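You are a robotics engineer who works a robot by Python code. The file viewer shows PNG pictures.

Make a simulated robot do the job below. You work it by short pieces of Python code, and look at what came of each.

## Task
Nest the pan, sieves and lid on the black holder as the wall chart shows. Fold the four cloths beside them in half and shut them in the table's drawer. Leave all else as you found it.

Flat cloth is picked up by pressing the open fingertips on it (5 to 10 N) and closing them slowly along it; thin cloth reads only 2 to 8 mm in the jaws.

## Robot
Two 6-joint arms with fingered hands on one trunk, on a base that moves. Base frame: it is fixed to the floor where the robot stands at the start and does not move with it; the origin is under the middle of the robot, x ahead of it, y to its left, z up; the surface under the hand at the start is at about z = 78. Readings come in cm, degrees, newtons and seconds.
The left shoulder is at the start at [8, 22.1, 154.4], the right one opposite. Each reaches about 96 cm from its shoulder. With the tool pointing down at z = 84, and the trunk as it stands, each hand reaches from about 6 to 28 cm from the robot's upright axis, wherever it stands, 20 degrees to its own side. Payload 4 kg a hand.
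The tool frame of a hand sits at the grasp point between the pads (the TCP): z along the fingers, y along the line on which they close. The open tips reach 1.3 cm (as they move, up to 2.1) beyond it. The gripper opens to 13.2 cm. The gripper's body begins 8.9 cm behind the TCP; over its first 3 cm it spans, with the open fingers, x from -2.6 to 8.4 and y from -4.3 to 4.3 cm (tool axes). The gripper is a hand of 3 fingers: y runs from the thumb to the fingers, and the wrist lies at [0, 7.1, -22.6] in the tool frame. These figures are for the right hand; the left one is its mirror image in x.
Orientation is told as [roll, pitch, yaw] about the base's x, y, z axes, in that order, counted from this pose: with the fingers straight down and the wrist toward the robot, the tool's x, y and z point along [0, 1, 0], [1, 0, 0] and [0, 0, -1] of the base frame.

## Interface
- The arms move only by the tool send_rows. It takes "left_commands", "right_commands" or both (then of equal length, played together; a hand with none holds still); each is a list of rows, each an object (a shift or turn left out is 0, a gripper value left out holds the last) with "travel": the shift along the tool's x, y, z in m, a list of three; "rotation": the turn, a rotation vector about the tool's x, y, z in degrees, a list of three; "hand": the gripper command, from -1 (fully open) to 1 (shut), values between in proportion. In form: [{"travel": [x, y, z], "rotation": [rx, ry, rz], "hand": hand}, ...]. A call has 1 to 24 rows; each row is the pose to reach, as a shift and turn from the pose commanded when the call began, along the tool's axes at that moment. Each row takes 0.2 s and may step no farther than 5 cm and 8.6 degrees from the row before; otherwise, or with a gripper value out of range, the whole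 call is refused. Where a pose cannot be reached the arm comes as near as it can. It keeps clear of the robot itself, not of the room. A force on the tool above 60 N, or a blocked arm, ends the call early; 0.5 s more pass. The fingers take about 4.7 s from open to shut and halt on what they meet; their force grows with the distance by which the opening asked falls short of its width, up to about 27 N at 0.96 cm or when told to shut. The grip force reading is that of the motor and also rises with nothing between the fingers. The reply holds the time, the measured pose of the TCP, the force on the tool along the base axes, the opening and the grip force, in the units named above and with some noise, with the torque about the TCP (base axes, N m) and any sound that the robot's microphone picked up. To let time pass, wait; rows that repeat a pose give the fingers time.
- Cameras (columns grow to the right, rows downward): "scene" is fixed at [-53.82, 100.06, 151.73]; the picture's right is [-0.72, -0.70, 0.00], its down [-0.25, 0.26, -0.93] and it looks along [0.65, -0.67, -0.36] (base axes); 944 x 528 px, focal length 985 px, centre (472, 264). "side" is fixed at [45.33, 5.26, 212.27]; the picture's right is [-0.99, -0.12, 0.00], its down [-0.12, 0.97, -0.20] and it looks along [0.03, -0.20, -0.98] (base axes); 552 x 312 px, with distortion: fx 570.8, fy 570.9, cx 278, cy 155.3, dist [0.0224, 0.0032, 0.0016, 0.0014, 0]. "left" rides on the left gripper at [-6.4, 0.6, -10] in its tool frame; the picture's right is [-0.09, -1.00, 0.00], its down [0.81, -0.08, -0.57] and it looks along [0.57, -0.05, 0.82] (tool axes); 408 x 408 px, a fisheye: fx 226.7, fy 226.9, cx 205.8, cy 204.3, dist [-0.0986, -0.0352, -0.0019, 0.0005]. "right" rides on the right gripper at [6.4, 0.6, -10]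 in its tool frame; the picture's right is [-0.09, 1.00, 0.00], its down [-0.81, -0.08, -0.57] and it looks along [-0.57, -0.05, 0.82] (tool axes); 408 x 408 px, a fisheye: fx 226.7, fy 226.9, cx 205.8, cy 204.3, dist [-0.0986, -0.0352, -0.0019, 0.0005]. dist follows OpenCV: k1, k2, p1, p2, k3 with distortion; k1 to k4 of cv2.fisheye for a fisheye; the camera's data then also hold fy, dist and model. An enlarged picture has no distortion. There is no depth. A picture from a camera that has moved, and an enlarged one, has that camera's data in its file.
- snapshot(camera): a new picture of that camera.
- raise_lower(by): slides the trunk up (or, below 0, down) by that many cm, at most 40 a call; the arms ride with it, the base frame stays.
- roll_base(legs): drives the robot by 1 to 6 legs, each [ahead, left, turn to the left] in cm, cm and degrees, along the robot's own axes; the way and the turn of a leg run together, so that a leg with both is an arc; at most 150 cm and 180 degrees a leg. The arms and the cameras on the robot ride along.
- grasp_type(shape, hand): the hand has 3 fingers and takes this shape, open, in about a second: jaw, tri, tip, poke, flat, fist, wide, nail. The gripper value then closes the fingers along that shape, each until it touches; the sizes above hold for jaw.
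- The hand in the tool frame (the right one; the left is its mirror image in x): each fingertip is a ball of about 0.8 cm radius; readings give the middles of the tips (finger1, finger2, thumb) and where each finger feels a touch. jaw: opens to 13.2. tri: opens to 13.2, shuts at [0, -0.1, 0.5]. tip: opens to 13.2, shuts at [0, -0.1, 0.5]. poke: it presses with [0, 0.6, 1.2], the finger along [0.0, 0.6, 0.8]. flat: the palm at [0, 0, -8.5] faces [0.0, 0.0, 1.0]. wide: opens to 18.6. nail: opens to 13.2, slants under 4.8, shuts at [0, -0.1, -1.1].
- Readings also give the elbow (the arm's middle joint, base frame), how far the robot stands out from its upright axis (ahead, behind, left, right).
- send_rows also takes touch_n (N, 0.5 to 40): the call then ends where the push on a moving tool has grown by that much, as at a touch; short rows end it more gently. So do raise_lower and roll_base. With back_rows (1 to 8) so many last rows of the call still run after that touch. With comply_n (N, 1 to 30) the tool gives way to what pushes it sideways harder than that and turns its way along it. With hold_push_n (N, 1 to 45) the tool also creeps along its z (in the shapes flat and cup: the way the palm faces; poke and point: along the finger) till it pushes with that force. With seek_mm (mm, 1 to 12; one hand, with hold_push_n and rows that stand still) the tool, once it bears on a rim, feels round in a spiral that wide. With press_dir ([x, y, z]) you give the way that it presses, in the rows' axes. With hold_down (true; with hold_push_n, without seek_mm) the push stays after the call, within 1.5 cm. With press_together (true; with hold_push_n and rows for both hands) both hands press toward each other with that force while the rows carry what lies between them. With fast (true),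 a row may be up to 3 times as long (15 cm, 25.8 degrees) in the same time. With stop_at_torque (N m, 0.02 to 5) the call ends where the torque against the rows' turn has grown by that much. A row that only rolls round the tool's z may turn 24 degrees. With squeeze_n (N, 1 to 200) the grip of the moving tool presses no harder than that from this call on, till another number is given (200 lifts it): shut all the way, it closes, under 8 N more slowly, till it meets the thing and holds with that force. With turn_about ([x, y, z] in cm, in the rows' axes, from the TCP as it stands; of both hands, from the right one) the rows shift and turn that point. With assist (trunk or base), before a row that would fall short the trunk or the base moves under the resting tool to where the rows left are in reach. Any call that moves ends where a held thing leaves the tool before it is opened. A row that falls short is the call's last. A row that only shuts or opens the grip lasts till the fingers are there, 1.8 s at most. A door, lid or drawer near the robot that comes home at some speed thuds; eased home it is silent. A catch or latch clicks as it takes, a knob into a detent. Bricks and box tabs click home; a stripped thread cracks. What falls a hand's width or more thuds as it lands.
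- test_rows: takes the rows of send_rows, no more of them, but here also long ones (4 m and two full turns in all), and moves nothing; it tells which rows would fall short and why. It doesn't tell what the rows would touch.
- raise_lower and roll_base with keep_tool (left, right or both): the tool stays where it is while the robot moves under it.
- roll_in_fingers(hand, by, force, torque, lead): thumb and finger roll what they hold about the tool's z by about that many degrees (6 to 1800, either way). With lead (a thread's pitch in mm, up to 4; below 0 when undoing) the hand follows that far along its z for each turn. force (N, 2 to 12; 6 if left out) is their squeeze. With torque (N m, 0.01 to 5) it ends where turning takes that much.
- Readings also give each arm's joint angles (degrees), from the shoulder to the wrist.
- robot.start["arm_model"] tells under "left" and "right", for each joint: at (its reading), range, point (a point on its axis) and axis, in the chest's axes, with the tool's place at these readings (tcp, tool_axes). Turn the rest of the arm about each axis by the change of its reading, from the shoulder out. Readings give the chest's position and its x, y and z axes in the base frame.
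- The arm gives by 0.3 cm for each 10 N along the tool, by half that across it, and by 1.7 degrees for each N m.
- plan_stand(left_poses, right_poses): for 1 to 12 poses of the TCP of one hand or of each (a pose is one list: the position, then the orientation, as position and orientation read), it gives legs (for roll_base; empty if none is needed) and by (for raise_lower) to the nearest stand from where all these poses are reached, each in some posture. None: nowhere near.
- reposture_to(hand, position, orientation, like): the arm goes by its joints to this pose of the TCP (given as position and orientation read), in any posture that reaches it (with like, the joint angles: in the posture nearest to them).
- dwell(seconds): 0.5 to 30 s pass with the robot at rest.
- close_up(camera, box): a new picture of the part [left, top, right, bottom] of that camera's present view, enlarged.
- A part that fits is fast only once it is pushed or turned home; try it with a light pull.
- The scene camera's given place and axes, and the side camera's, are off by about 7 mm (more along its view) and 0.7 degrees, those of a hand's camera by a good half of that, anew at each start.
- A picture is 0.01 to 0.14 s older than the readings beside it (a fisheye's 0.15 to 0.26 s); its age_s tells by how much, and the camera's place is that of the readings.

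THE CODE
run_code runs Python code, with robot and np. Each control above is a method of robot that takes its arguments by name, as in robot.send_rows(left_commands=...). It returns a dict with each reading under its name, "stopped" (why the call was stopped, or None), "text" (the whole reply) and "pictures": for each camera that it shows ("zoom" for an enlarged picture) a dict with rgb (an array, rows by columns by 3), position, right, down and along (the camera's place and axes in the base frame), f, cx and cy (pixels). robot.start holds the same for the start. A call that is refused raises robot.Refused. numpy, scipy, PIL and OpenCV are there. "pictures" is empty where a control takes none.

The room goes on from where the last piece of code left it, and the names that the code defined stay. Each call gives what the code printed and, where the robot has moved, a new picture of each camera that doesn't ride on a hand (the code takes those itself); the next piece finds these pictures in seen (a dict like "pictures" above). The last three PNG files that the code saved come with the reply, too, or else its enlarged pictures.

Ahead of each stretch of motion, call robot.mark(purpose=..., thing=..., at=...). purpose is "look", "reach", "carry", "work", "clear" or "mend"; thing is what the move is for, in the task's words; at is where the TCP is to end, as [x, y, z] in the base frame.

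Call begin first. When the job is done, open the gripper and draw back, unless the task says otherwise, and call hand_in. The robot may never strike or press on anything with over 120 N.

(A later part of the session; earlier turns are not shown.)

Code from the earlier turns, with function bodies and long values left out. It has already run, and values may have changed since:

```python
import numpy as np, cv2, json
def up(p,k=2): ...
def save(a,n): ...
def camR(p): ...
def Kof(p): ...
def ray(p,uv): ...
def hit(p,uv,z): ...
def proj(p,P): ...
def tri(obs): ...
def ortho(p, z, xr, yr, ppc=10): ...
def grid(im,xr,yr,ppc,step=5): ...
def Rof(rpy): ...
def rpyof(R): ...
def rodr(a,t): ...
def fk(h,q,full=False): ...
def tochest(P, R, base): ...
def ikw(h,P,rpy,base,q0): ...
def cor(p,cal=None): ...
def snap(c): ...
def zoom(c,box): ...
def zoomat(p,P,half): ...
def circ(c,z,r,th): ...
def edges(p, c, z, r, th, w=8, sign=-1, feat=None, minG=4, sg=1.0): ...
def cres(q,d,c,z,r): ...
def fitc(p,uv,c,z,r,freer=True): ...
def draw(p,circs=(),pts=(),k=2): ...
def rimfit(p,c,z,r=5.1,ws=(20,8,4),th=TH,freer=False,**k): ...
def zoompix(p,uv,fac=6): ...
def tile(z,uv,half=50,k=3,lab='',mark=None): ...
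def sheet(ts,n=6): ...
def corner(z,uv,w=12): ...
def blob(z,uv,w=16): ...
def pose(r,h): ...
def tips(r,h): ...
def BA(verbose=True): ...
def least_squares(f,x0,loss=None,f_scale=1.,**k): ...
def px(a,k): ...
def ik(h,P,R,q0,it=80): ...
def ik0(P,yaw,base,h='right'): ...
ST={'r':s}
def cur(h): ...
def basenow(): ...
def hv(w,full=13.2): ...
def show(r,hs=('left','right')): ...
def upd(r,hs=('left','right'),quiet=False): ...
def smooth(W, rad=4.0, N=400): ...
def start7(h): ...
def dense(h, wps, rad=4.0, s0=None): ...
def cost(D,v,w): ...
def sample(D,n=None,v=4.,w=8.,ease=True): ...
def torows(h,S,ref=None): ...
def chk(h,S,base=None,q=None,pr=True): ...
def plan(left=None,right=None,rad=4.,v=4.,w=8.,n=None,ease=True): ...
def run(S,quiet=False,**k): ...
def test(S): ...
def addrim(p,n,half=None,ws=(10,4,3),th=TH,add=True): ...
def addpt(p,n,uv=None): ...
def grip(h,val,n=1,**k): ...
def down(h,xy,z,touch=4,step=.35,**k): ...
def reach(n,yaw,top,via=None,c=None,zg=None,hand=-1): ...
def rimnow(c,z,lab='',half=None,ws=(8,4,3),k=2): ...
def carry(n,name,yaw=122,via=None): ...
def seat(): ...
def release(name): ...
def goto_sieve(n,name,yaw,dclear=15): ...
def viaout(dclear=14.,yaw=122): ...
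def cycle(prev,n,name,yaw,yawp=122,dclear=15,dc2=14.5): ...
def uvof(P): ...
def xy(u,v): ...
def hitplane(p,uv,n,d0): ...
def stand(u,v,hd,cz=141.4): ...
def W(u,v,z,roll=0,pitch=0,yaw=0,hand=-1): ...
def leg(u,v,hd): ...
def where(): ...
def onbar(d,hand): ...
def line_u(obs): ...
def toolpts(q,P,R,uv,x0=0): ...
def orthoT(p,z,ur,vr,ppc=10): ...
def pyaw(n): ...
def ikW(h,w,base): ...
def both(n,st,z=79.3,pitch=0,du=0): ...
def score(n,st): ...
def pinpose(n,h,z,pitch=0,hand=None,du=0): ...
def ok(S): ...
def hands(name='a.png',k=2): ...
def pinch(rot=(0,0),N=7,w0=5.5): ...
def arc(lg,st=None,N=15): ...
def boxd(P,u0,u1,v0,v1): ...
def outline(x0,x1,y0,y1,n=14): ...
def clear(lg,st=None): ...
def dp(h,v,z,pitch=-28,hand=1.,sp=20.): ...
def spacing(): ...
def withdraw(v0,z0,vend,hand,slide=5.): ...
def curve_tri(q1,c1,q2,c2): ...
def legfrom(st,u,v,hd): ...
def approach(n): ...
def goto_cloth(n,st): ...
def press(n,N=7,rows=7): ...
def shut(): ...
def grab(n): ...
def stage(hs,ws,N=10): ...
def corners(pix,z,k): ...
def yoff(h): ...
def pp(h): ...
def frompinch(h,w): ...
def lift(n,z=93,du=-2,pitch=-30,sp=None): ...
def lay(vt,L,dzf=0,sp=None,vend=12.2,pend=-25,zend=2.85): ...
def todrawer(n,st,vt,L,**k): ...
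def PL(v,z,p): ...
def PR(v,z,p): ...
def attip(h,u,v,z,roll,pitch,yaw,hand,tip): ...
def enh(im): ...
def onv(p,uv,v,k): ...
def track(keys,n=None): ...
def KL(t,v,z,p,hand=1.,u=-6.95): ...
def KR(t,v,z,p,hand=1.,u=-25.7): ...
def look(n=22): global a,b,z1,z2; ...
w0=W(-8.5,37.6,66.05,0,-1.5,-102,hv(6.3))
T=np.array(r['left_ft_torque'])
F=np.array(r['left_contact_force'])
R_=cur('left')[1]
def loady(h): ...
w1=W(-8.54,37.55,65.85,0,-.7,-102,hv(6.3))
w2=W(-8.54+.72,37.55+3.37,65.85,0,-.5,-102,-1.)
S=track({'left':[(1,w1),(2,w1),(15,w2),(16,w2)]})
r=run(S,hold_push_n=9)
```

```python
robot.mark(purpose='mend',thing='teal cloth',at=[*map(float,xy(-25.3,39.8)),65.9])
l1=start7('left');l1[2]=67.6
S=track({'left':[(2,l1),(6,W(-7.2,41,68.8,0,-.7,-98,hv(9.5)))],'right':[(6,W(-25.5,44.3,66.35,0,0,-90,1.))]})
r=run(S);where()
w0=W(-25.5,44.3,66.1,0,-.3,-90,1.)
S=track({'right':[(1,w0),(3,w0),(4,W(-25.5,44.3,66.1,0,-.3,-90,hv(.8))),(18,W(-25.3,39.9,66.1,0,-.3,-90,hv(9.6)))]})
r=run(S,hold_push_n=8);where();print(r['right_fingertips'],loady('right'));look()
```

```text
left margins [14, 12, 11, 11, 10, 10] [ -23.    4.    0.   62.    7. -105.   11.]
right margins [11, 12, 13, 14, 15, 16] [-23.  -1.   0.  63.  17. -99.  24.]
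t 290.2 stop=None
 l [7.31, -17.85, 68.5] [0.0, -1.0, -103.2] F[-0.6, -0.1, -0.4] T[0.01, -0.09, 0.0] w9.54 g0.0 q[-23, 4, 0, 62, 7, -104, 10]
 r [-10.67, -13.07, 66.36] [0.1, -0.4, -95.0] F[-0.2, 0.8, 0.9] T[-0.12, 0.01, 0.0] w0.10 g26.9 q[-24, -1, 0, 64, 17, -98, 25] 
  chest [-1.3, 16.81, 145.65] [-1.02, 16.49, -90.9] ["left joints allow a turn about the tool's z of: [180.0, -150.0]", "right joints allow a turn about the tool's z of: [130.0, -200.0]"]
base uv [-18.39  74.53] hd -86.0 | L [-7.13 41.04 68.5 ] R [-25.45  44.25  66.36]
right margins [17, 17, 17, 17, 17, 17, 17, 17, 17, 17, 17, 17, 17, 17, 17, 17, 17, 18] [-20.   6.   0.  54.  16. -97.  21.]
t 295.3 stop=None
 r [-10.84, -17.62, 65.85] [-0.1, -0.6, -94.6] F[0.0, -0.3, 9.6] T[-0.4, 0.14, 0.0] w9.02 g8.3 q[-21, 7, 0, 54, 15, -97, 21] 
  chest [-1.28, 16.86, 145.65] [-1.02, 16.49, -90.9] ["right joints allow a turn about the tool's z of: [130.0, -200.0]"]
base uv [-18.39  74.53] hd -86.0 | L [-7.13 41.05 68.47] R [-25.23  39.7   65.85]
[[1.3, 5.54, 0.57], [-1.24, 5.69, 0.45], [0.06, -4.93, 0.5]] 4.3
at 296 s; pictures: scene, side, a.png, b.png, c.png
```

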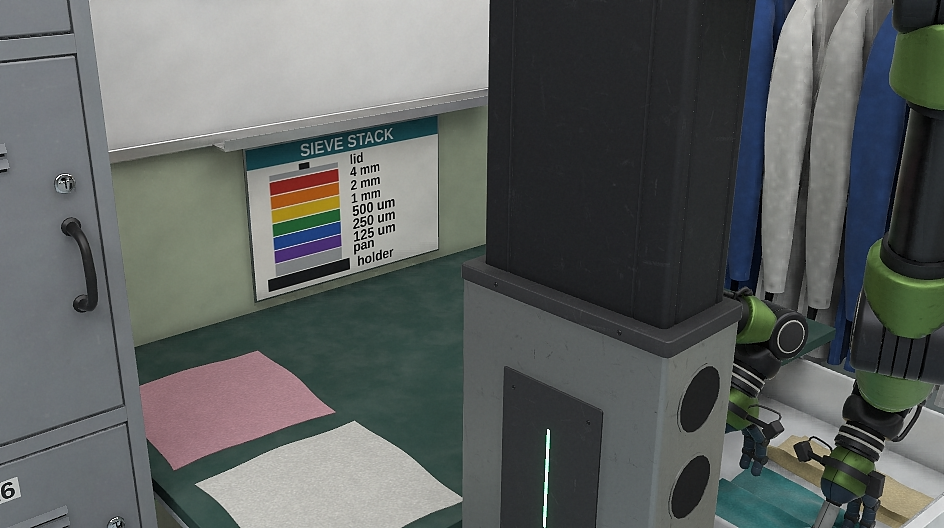

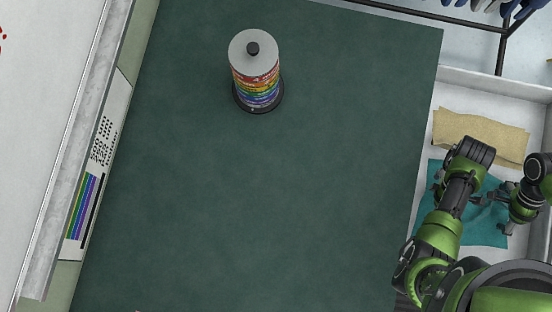

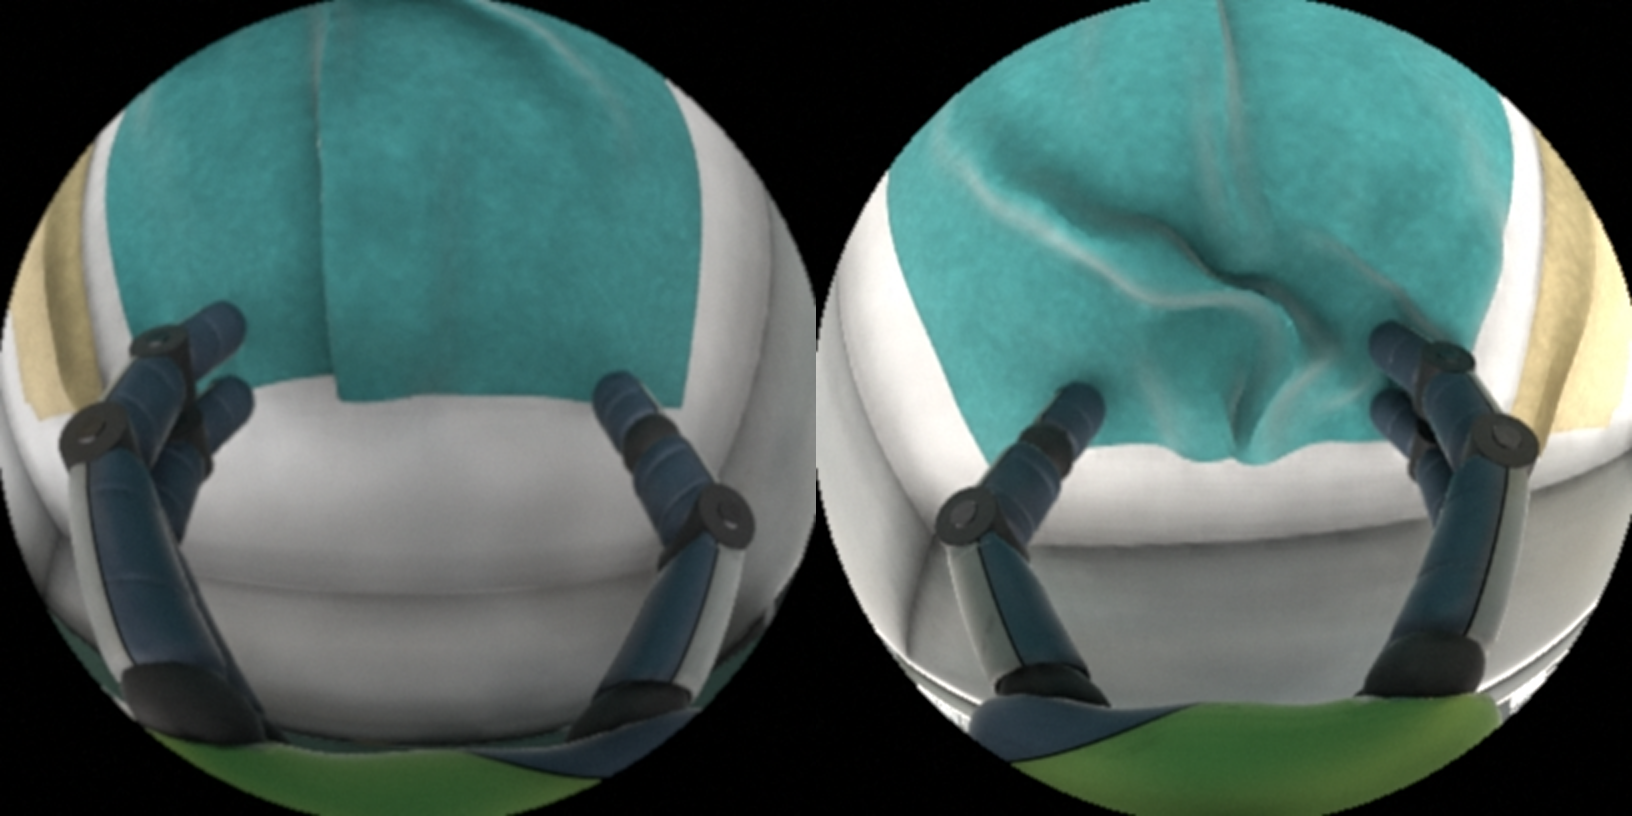

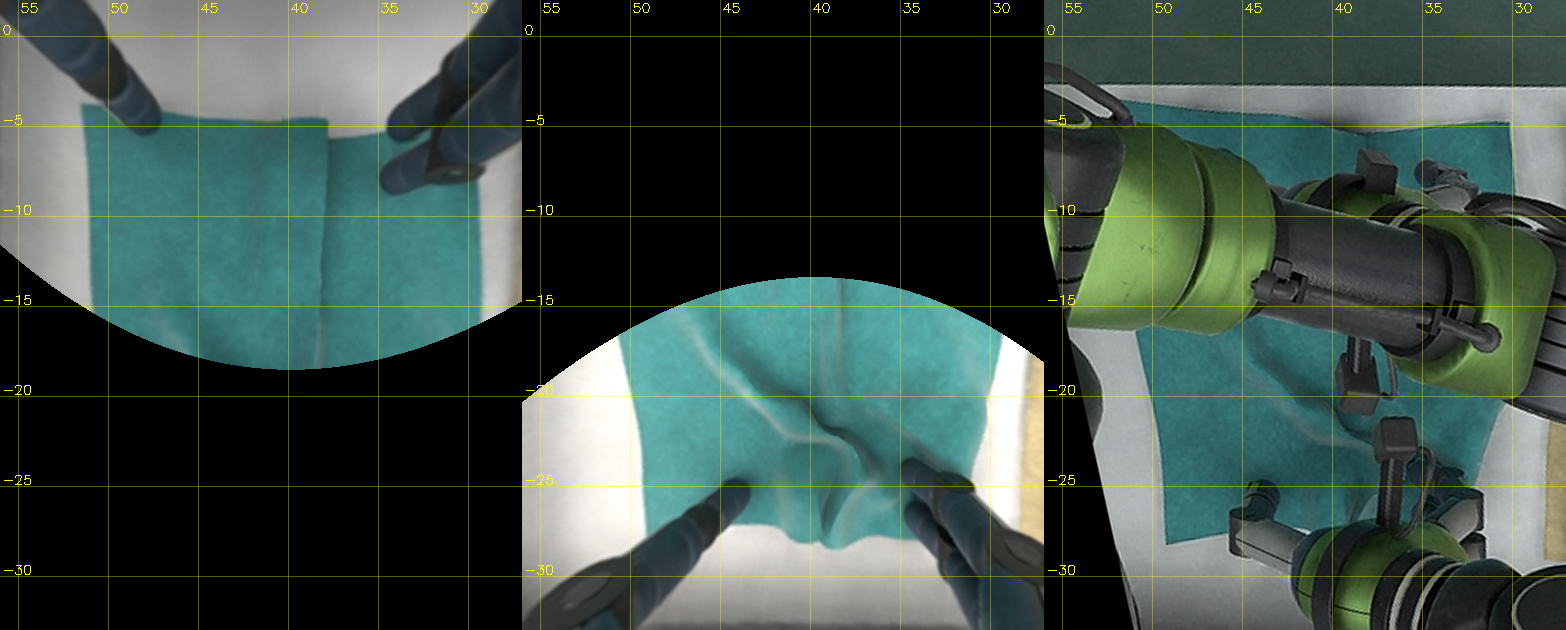

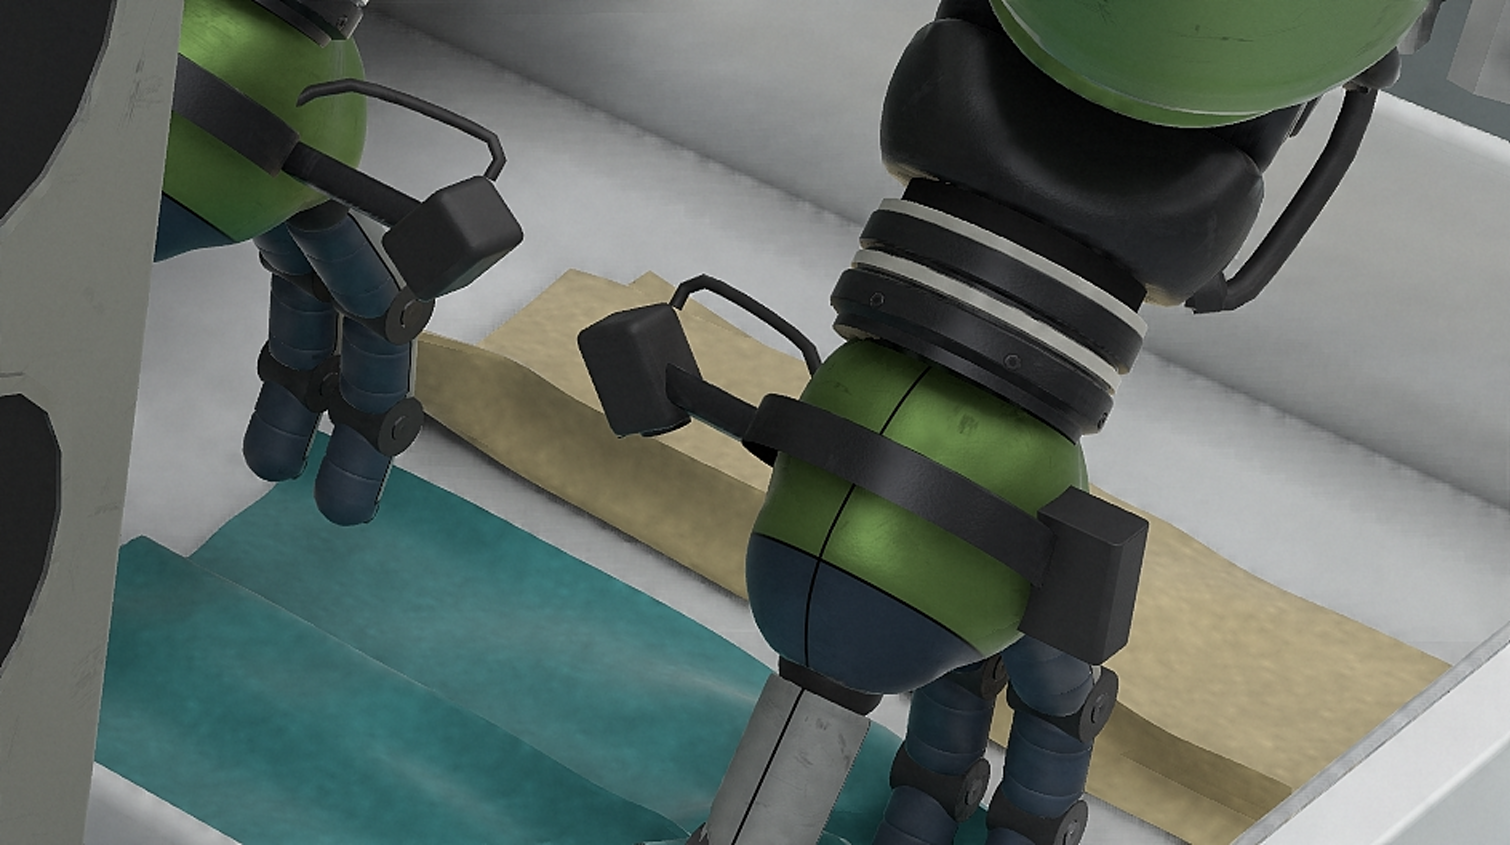

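```python
zb=zoom('right',[130,95,300,265]);za=zoom('left',[110,110,230,230])
save(np.hstack([enh(up(za,2)),enh(up(zb,2))]),'a.png')
zs=zoom('side',[455,180,525,250]);save(enh(up(zs,2.5)),'b.png')
print(ST['r']['text'][:1200])
```

```text
time_s: 295.3
left_position: [7.31, -17.84, 68.47]
left_orientation: [0.0, -1.1, -103.2]
left_contact_force: [-0.9, 0.0, -0.2]
left_ft_torque: [0.0, -0.13, -0.01]
left_width: 9.34
left_grasp_force: 0.0
left_shape: jaw
left_fingertips: [[-1.18, 5.58, 0.55], [1.24, 5.54, 0.49], [0.03, -5.6, 0.44]]
left_joint angles: [-23.3, 3.8, 0.0, 62.3, 7.2, -104.4, 10.5]
left_elbow: [18.1, 2.9, 108.5]
right_position: [-10.84, -17.62, 65.85]
right_orientation: [-0.1, -0.6, -94.6]
right_contact_force: [0.0, -0.3, 9.6]
right_ft_torque: [-0.4, 0.14, 0.0]
right_width: 9.02
right_grasp_force: 8.3
right_shape: jaw
right_fingertips: [[1.3, 5.54, 0.57], [-1.24, 5.69, 0.45], [0.06, -4.93, 0.5]]
right_joint angles: [-20.8, 6.6, 0.0, 53.5, 15.2, -96.7, 21.2]
right_elbow: [-20.8, 1.8, 108.9]
right joints allow a turn about the tool's z of: [130.0, -200.0]
trunk travel left (down, up): [-70.9, 13.1]
robot x, y, heading: [-1.02, 16.49, -90.9]
stands out: [48.0, 29.0, 32.0, 31.0]
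chest position: [-1.28, 16.86, 145.65]
chest axes: [[-0.0178, -0.9998, -0.0011], [0.9998, -0.0178, -0.0001], [0.0, -0.0011, 1.0]]
at 296 s; pictures: a.png, b.png
```

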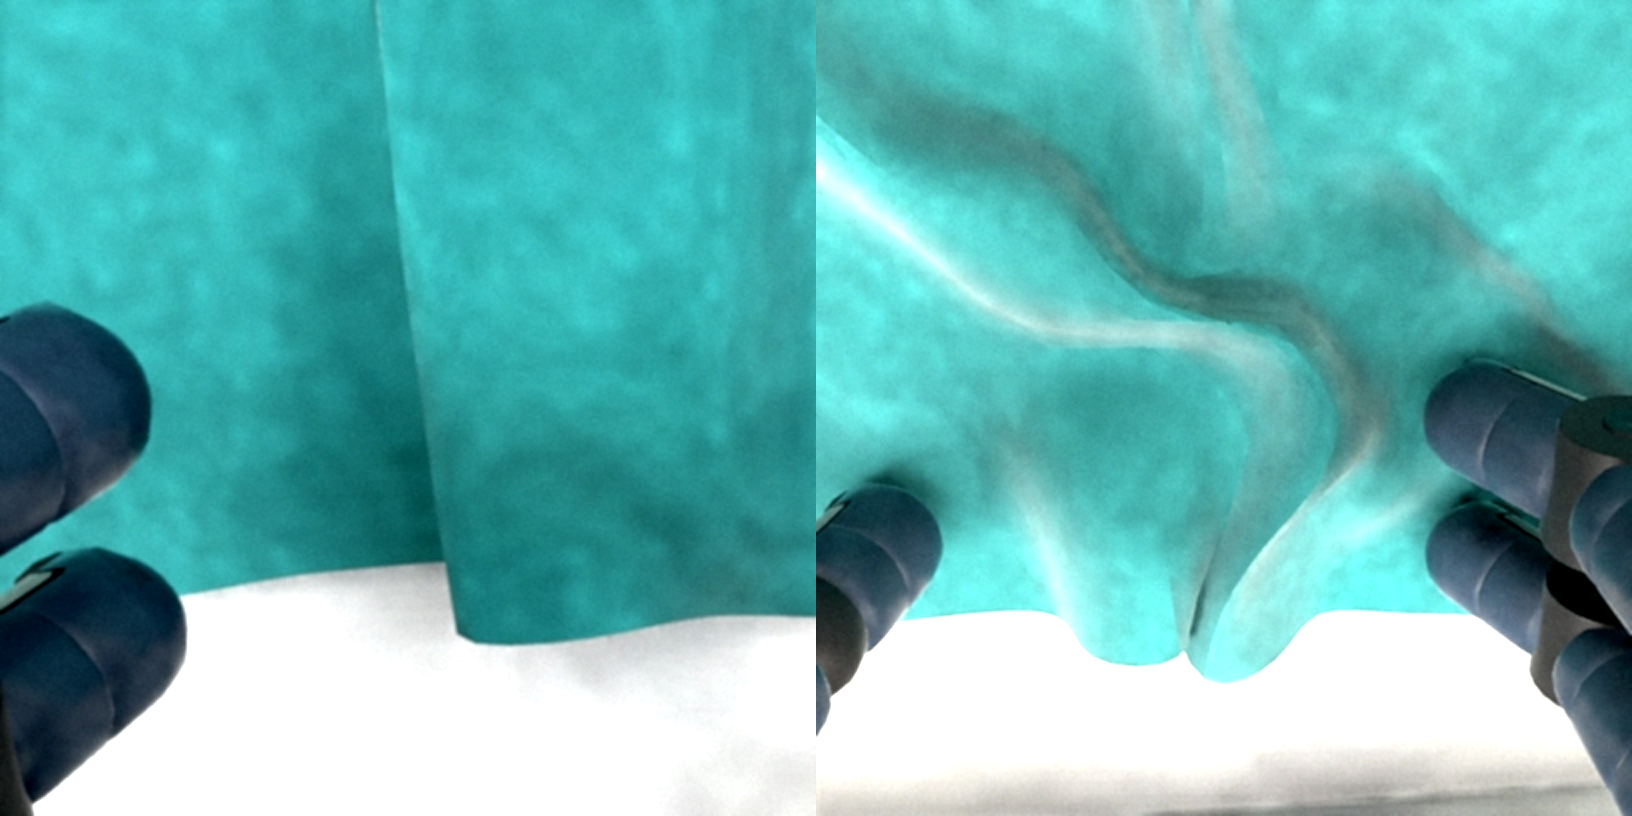

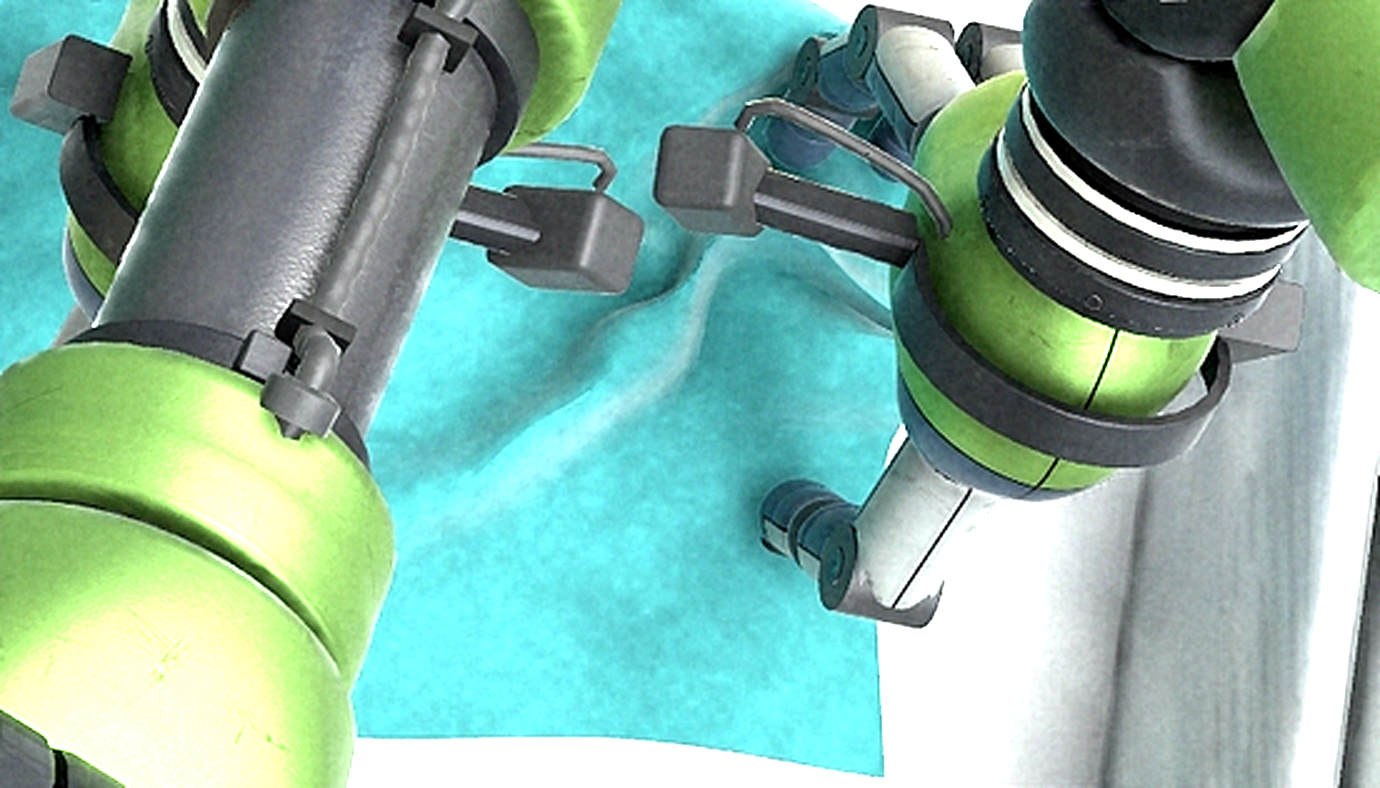

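```python
w1=W(-25.25,39.7,65.7,0,-1.0,-90,hv(9.6));w2=W(-25.25,40.1,65.7,0,-.7,-90,hv(13.2))
S=track({'right':[(1,w1),(4,w1),(12,w2),(14,w2)]})
r=run(S,hold_push_n=20);where();print(r['right_fingertips'],loady('right'));look()
```

```text
right margins [19, 19, 19, 19, 19, 19, 19, 19, 19, 19, 19, 19, 19, 19] [-21.   6.   0.  53.  16. -96.  21.]
t 300.2 stop=None
 r [-10.77, -17.28, 65.46] [0.1, -0.5, -95.0] F[0.1, -1.7, 13.4] T[0.01, -0.11, -0.01] w12.86 g0.0 q[-21, 7, 0, 53, 16, -96, 21] 
  chest [-1.26, 16.85, 145.65] [-1.02, 16.49, -90.9] ['left_mean force: [-0.56, 0.08, -0.05]', 'right_mean force: [-0.43, -3.02, 15.17]', "right joints allow a turn about the tool's z of: [130.0, -200.0]"]
base uv [-18.39  74.53] hd -86.0 | L [-7.13 41.06 68.49] R [-25.19  40.05  65.46]
[[1.27, 7.82, 0.32], [-1.21, 7.8, 0.16], [-0.01, -8.18, 0.1]] -0.1
at 301 s; pictures: scene, side, a.png, b.png, c.png
```

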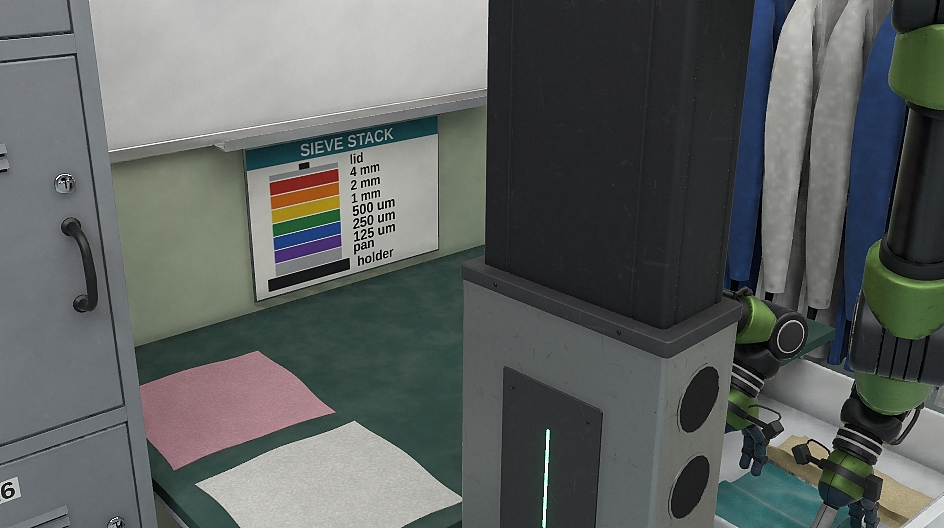

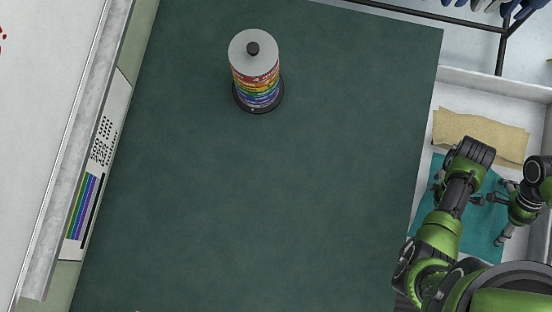

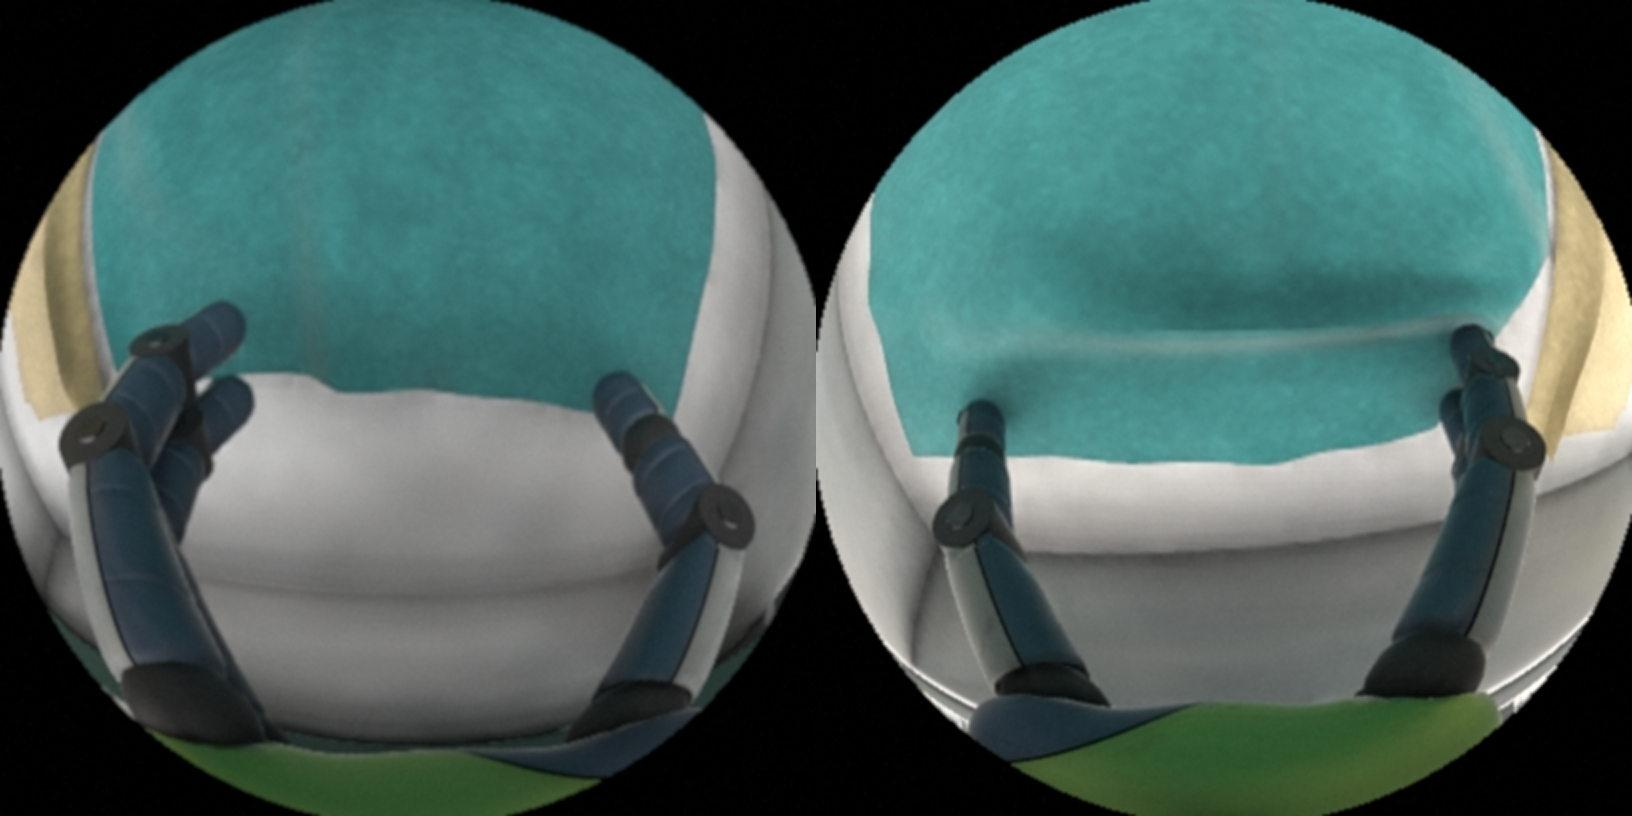

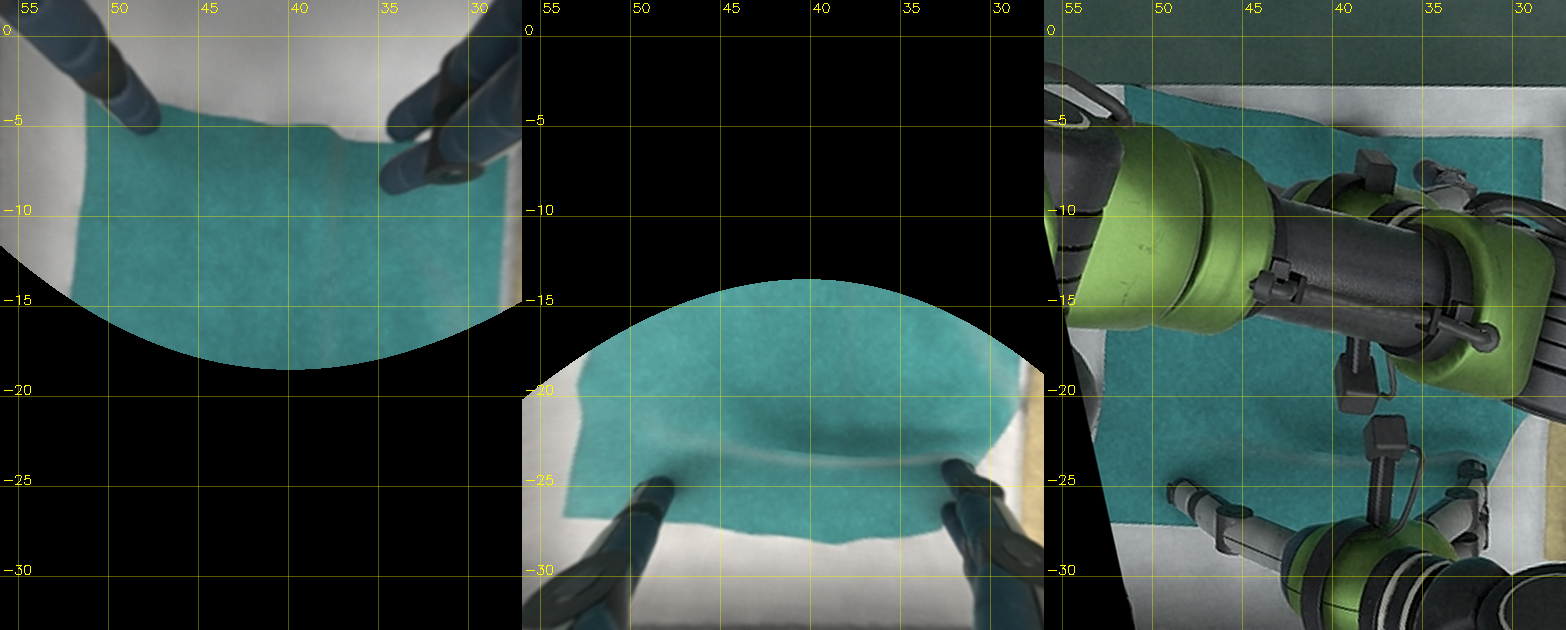

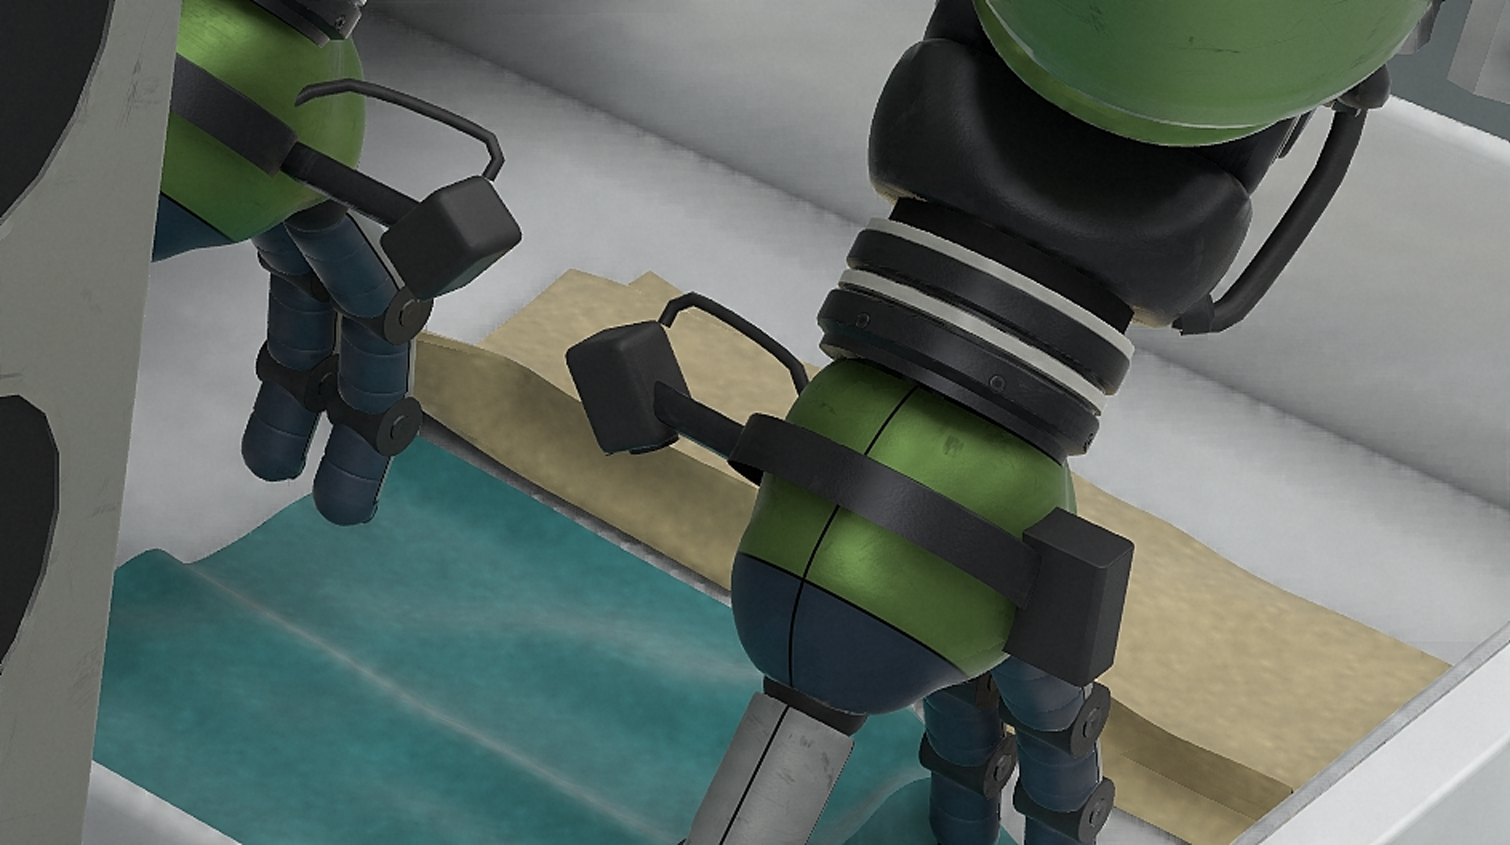

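```python
robot.mark(purpose='mend',thing='teal cloth',at=[*map(float,xy(-16.4,40.5)),65.8])
h6=hv(6.0)
r1=start7('right');r1[2]=67.2;r1[6]=hv(12.8)
S=track({'left':[(8,W(-7.4,39.9,67.9,0,-.3,-95,hv(6.2))),(15,W(-7.4,39.85,66.9,0,-.2,-94,h6))],'right':[(2,r1),(8,W(-25.3,40.8,67.5,0,-.5,-92,hv(9.3))),(15,W(-25.4,41.2,66.9,0,-.6,-94,h6))]})
if ok(S):
    r=run(S);where();BIAS={h:(np.array(r[h+'_contact_force']),np.array(r[h+'_ft_torque'])) for h in('left','right')};look()
```

```text
left margins [11, 11, 11, 11, 12, 12, 12, 12, 13, 13, 13, 14, 14, 14, 15] [ -22.    9.    0.   52.    9. -100.   13.]
right margins [17, 15, 15, 15, 15, 15, 15, 15, 15, 15, 15, 16, 16, 16, 17] [-20.   3.   0.  60.  18. -98.  25.]
every row is in reach
t 304.4 stop=None
 l [6.97, -19.04, 66.89] [0.2, -0.3, -98.9] F[-0.7, -0.2, 0.6] T[0.0, -0.11, -0.01] w6.11 g0.0 q[-22, 8, 0, 54, 9, -100, 13]
 r [-11.0, -15.84, 66.37] [-0.2, -0.1, -98.9] F[-0.3, 1.3, 0.3] T[-0.22, -0.03, -0.01] w5.79 g0.0 q[-21, 3, 0, 59, 18, -98, 25] 
  chest [-1.3, 16.78, 145.65] [-1.02, 16.49, -90.9] ["left joints allow a turn about the tool's z of: [180.0, -150.0]", "right joints allow a turn about the tool's z of: [130.0, -200.0]"]
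base uv [-18.39  74.53] hd -86.0 | L [-7.36 39.82 66.89] R [-25.54  41.46  66.37]
at 304 s; pictures: scene, side, a.png, b.png, c.png
```

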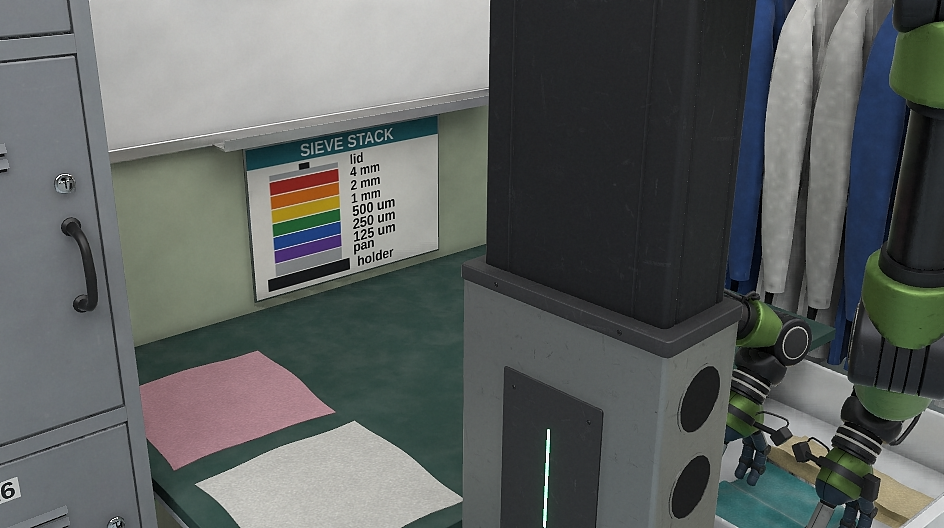

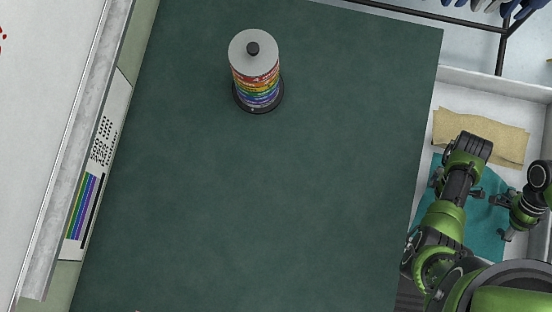

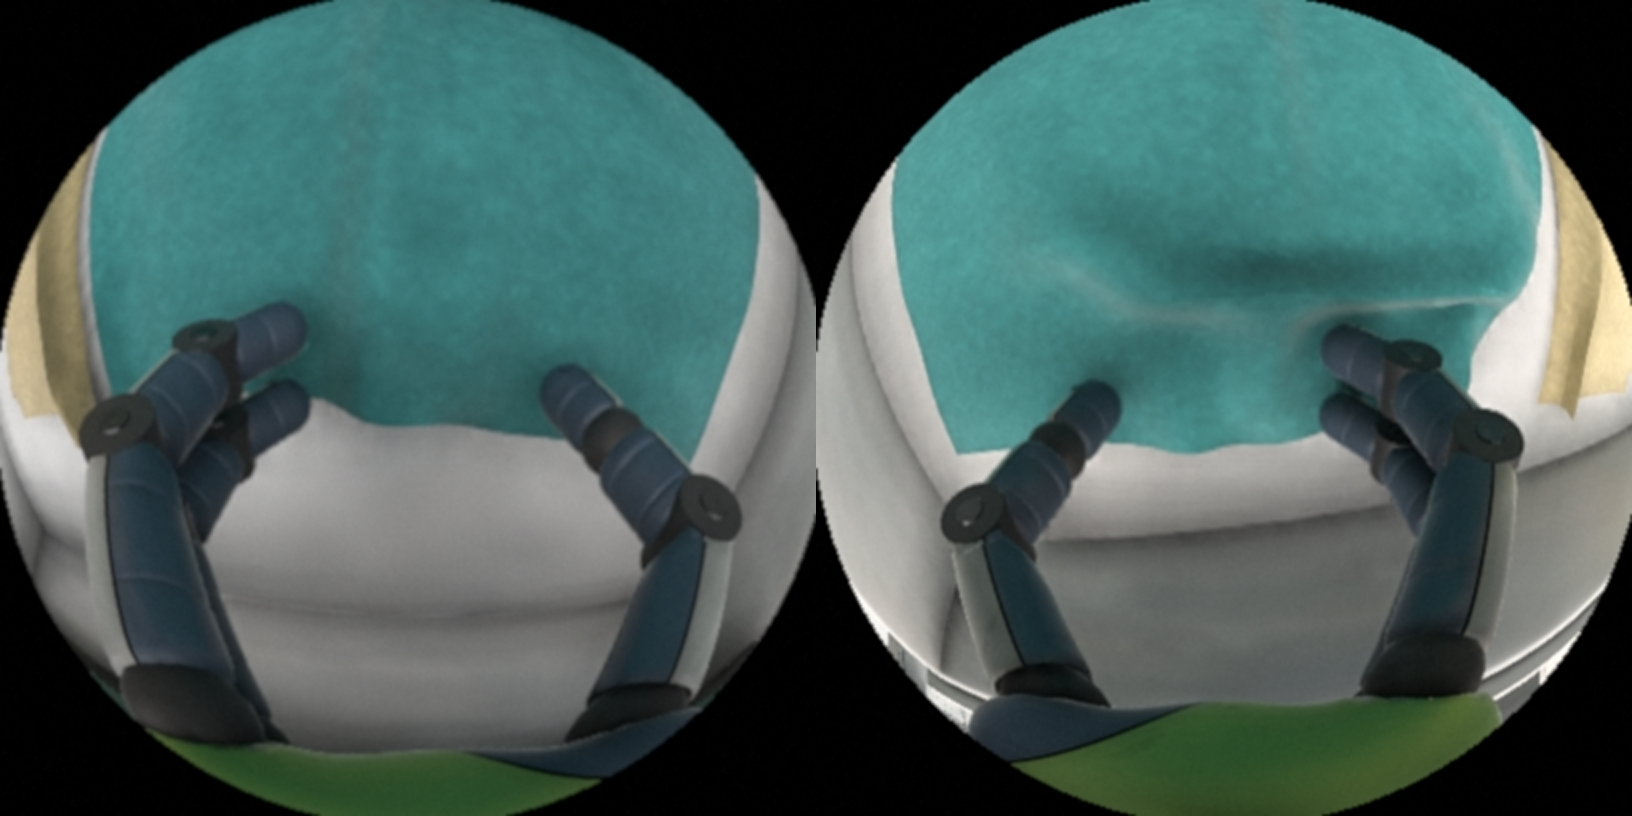

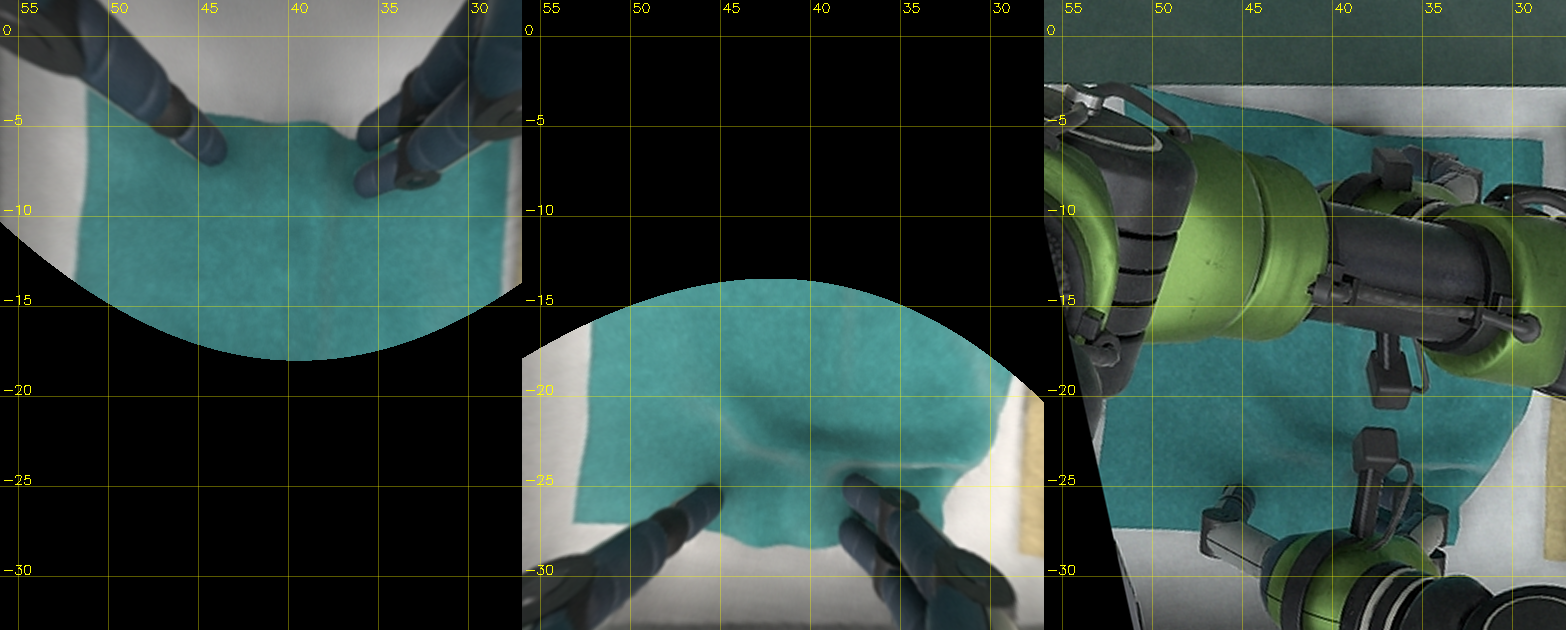

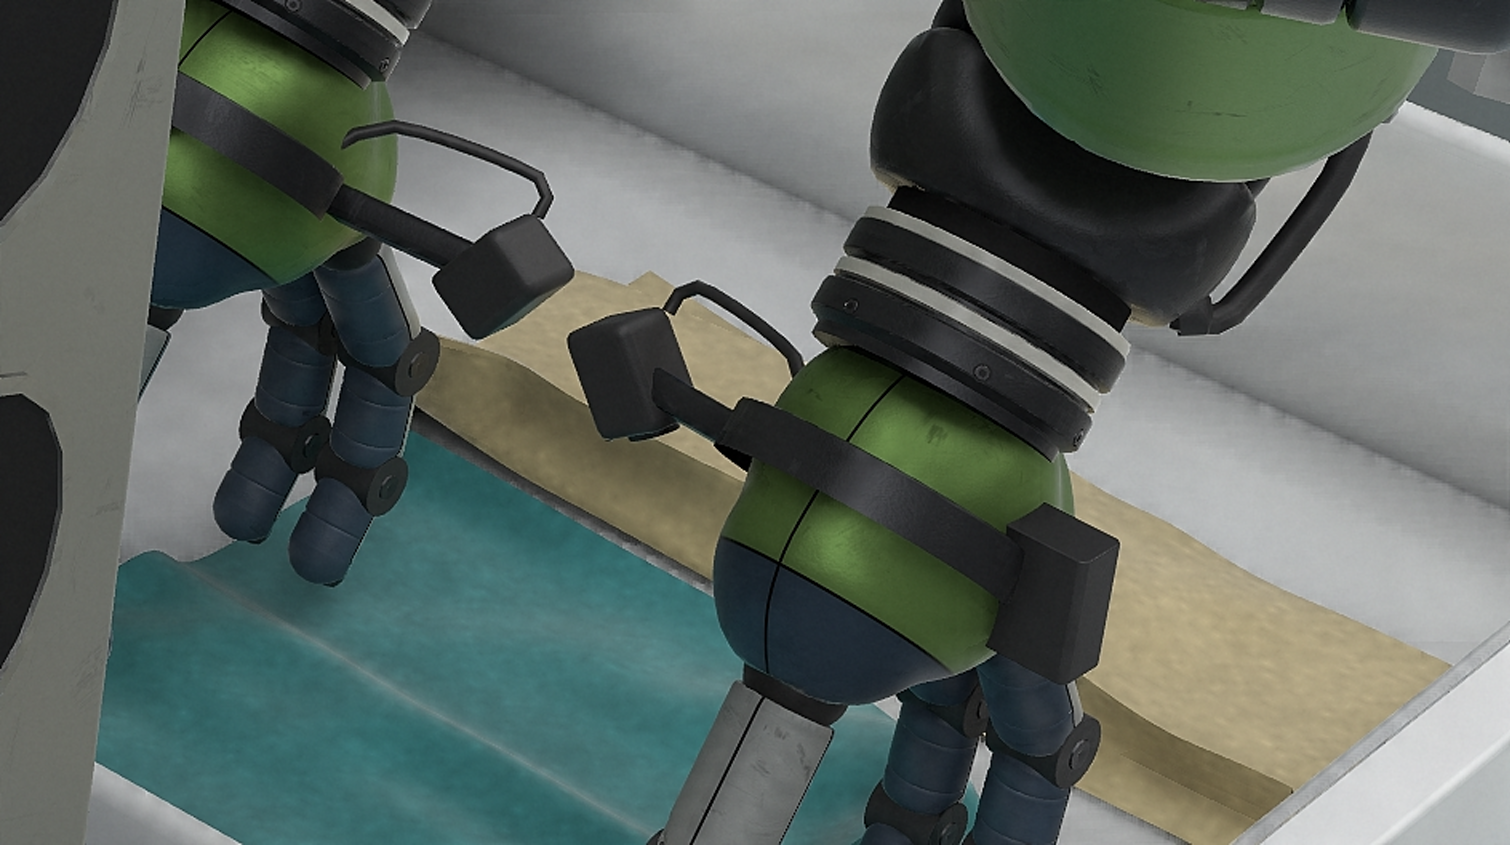

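```python
zb=zoom('right',[190,100,370,280]);zs=zoom('side',[470,165,525,220])
save(enh(up(zb,2.5)),'a.png');save(enh(up(zs,3)),'b.png')
```

```text
at 304 s; pictures: a.png, b.png
```

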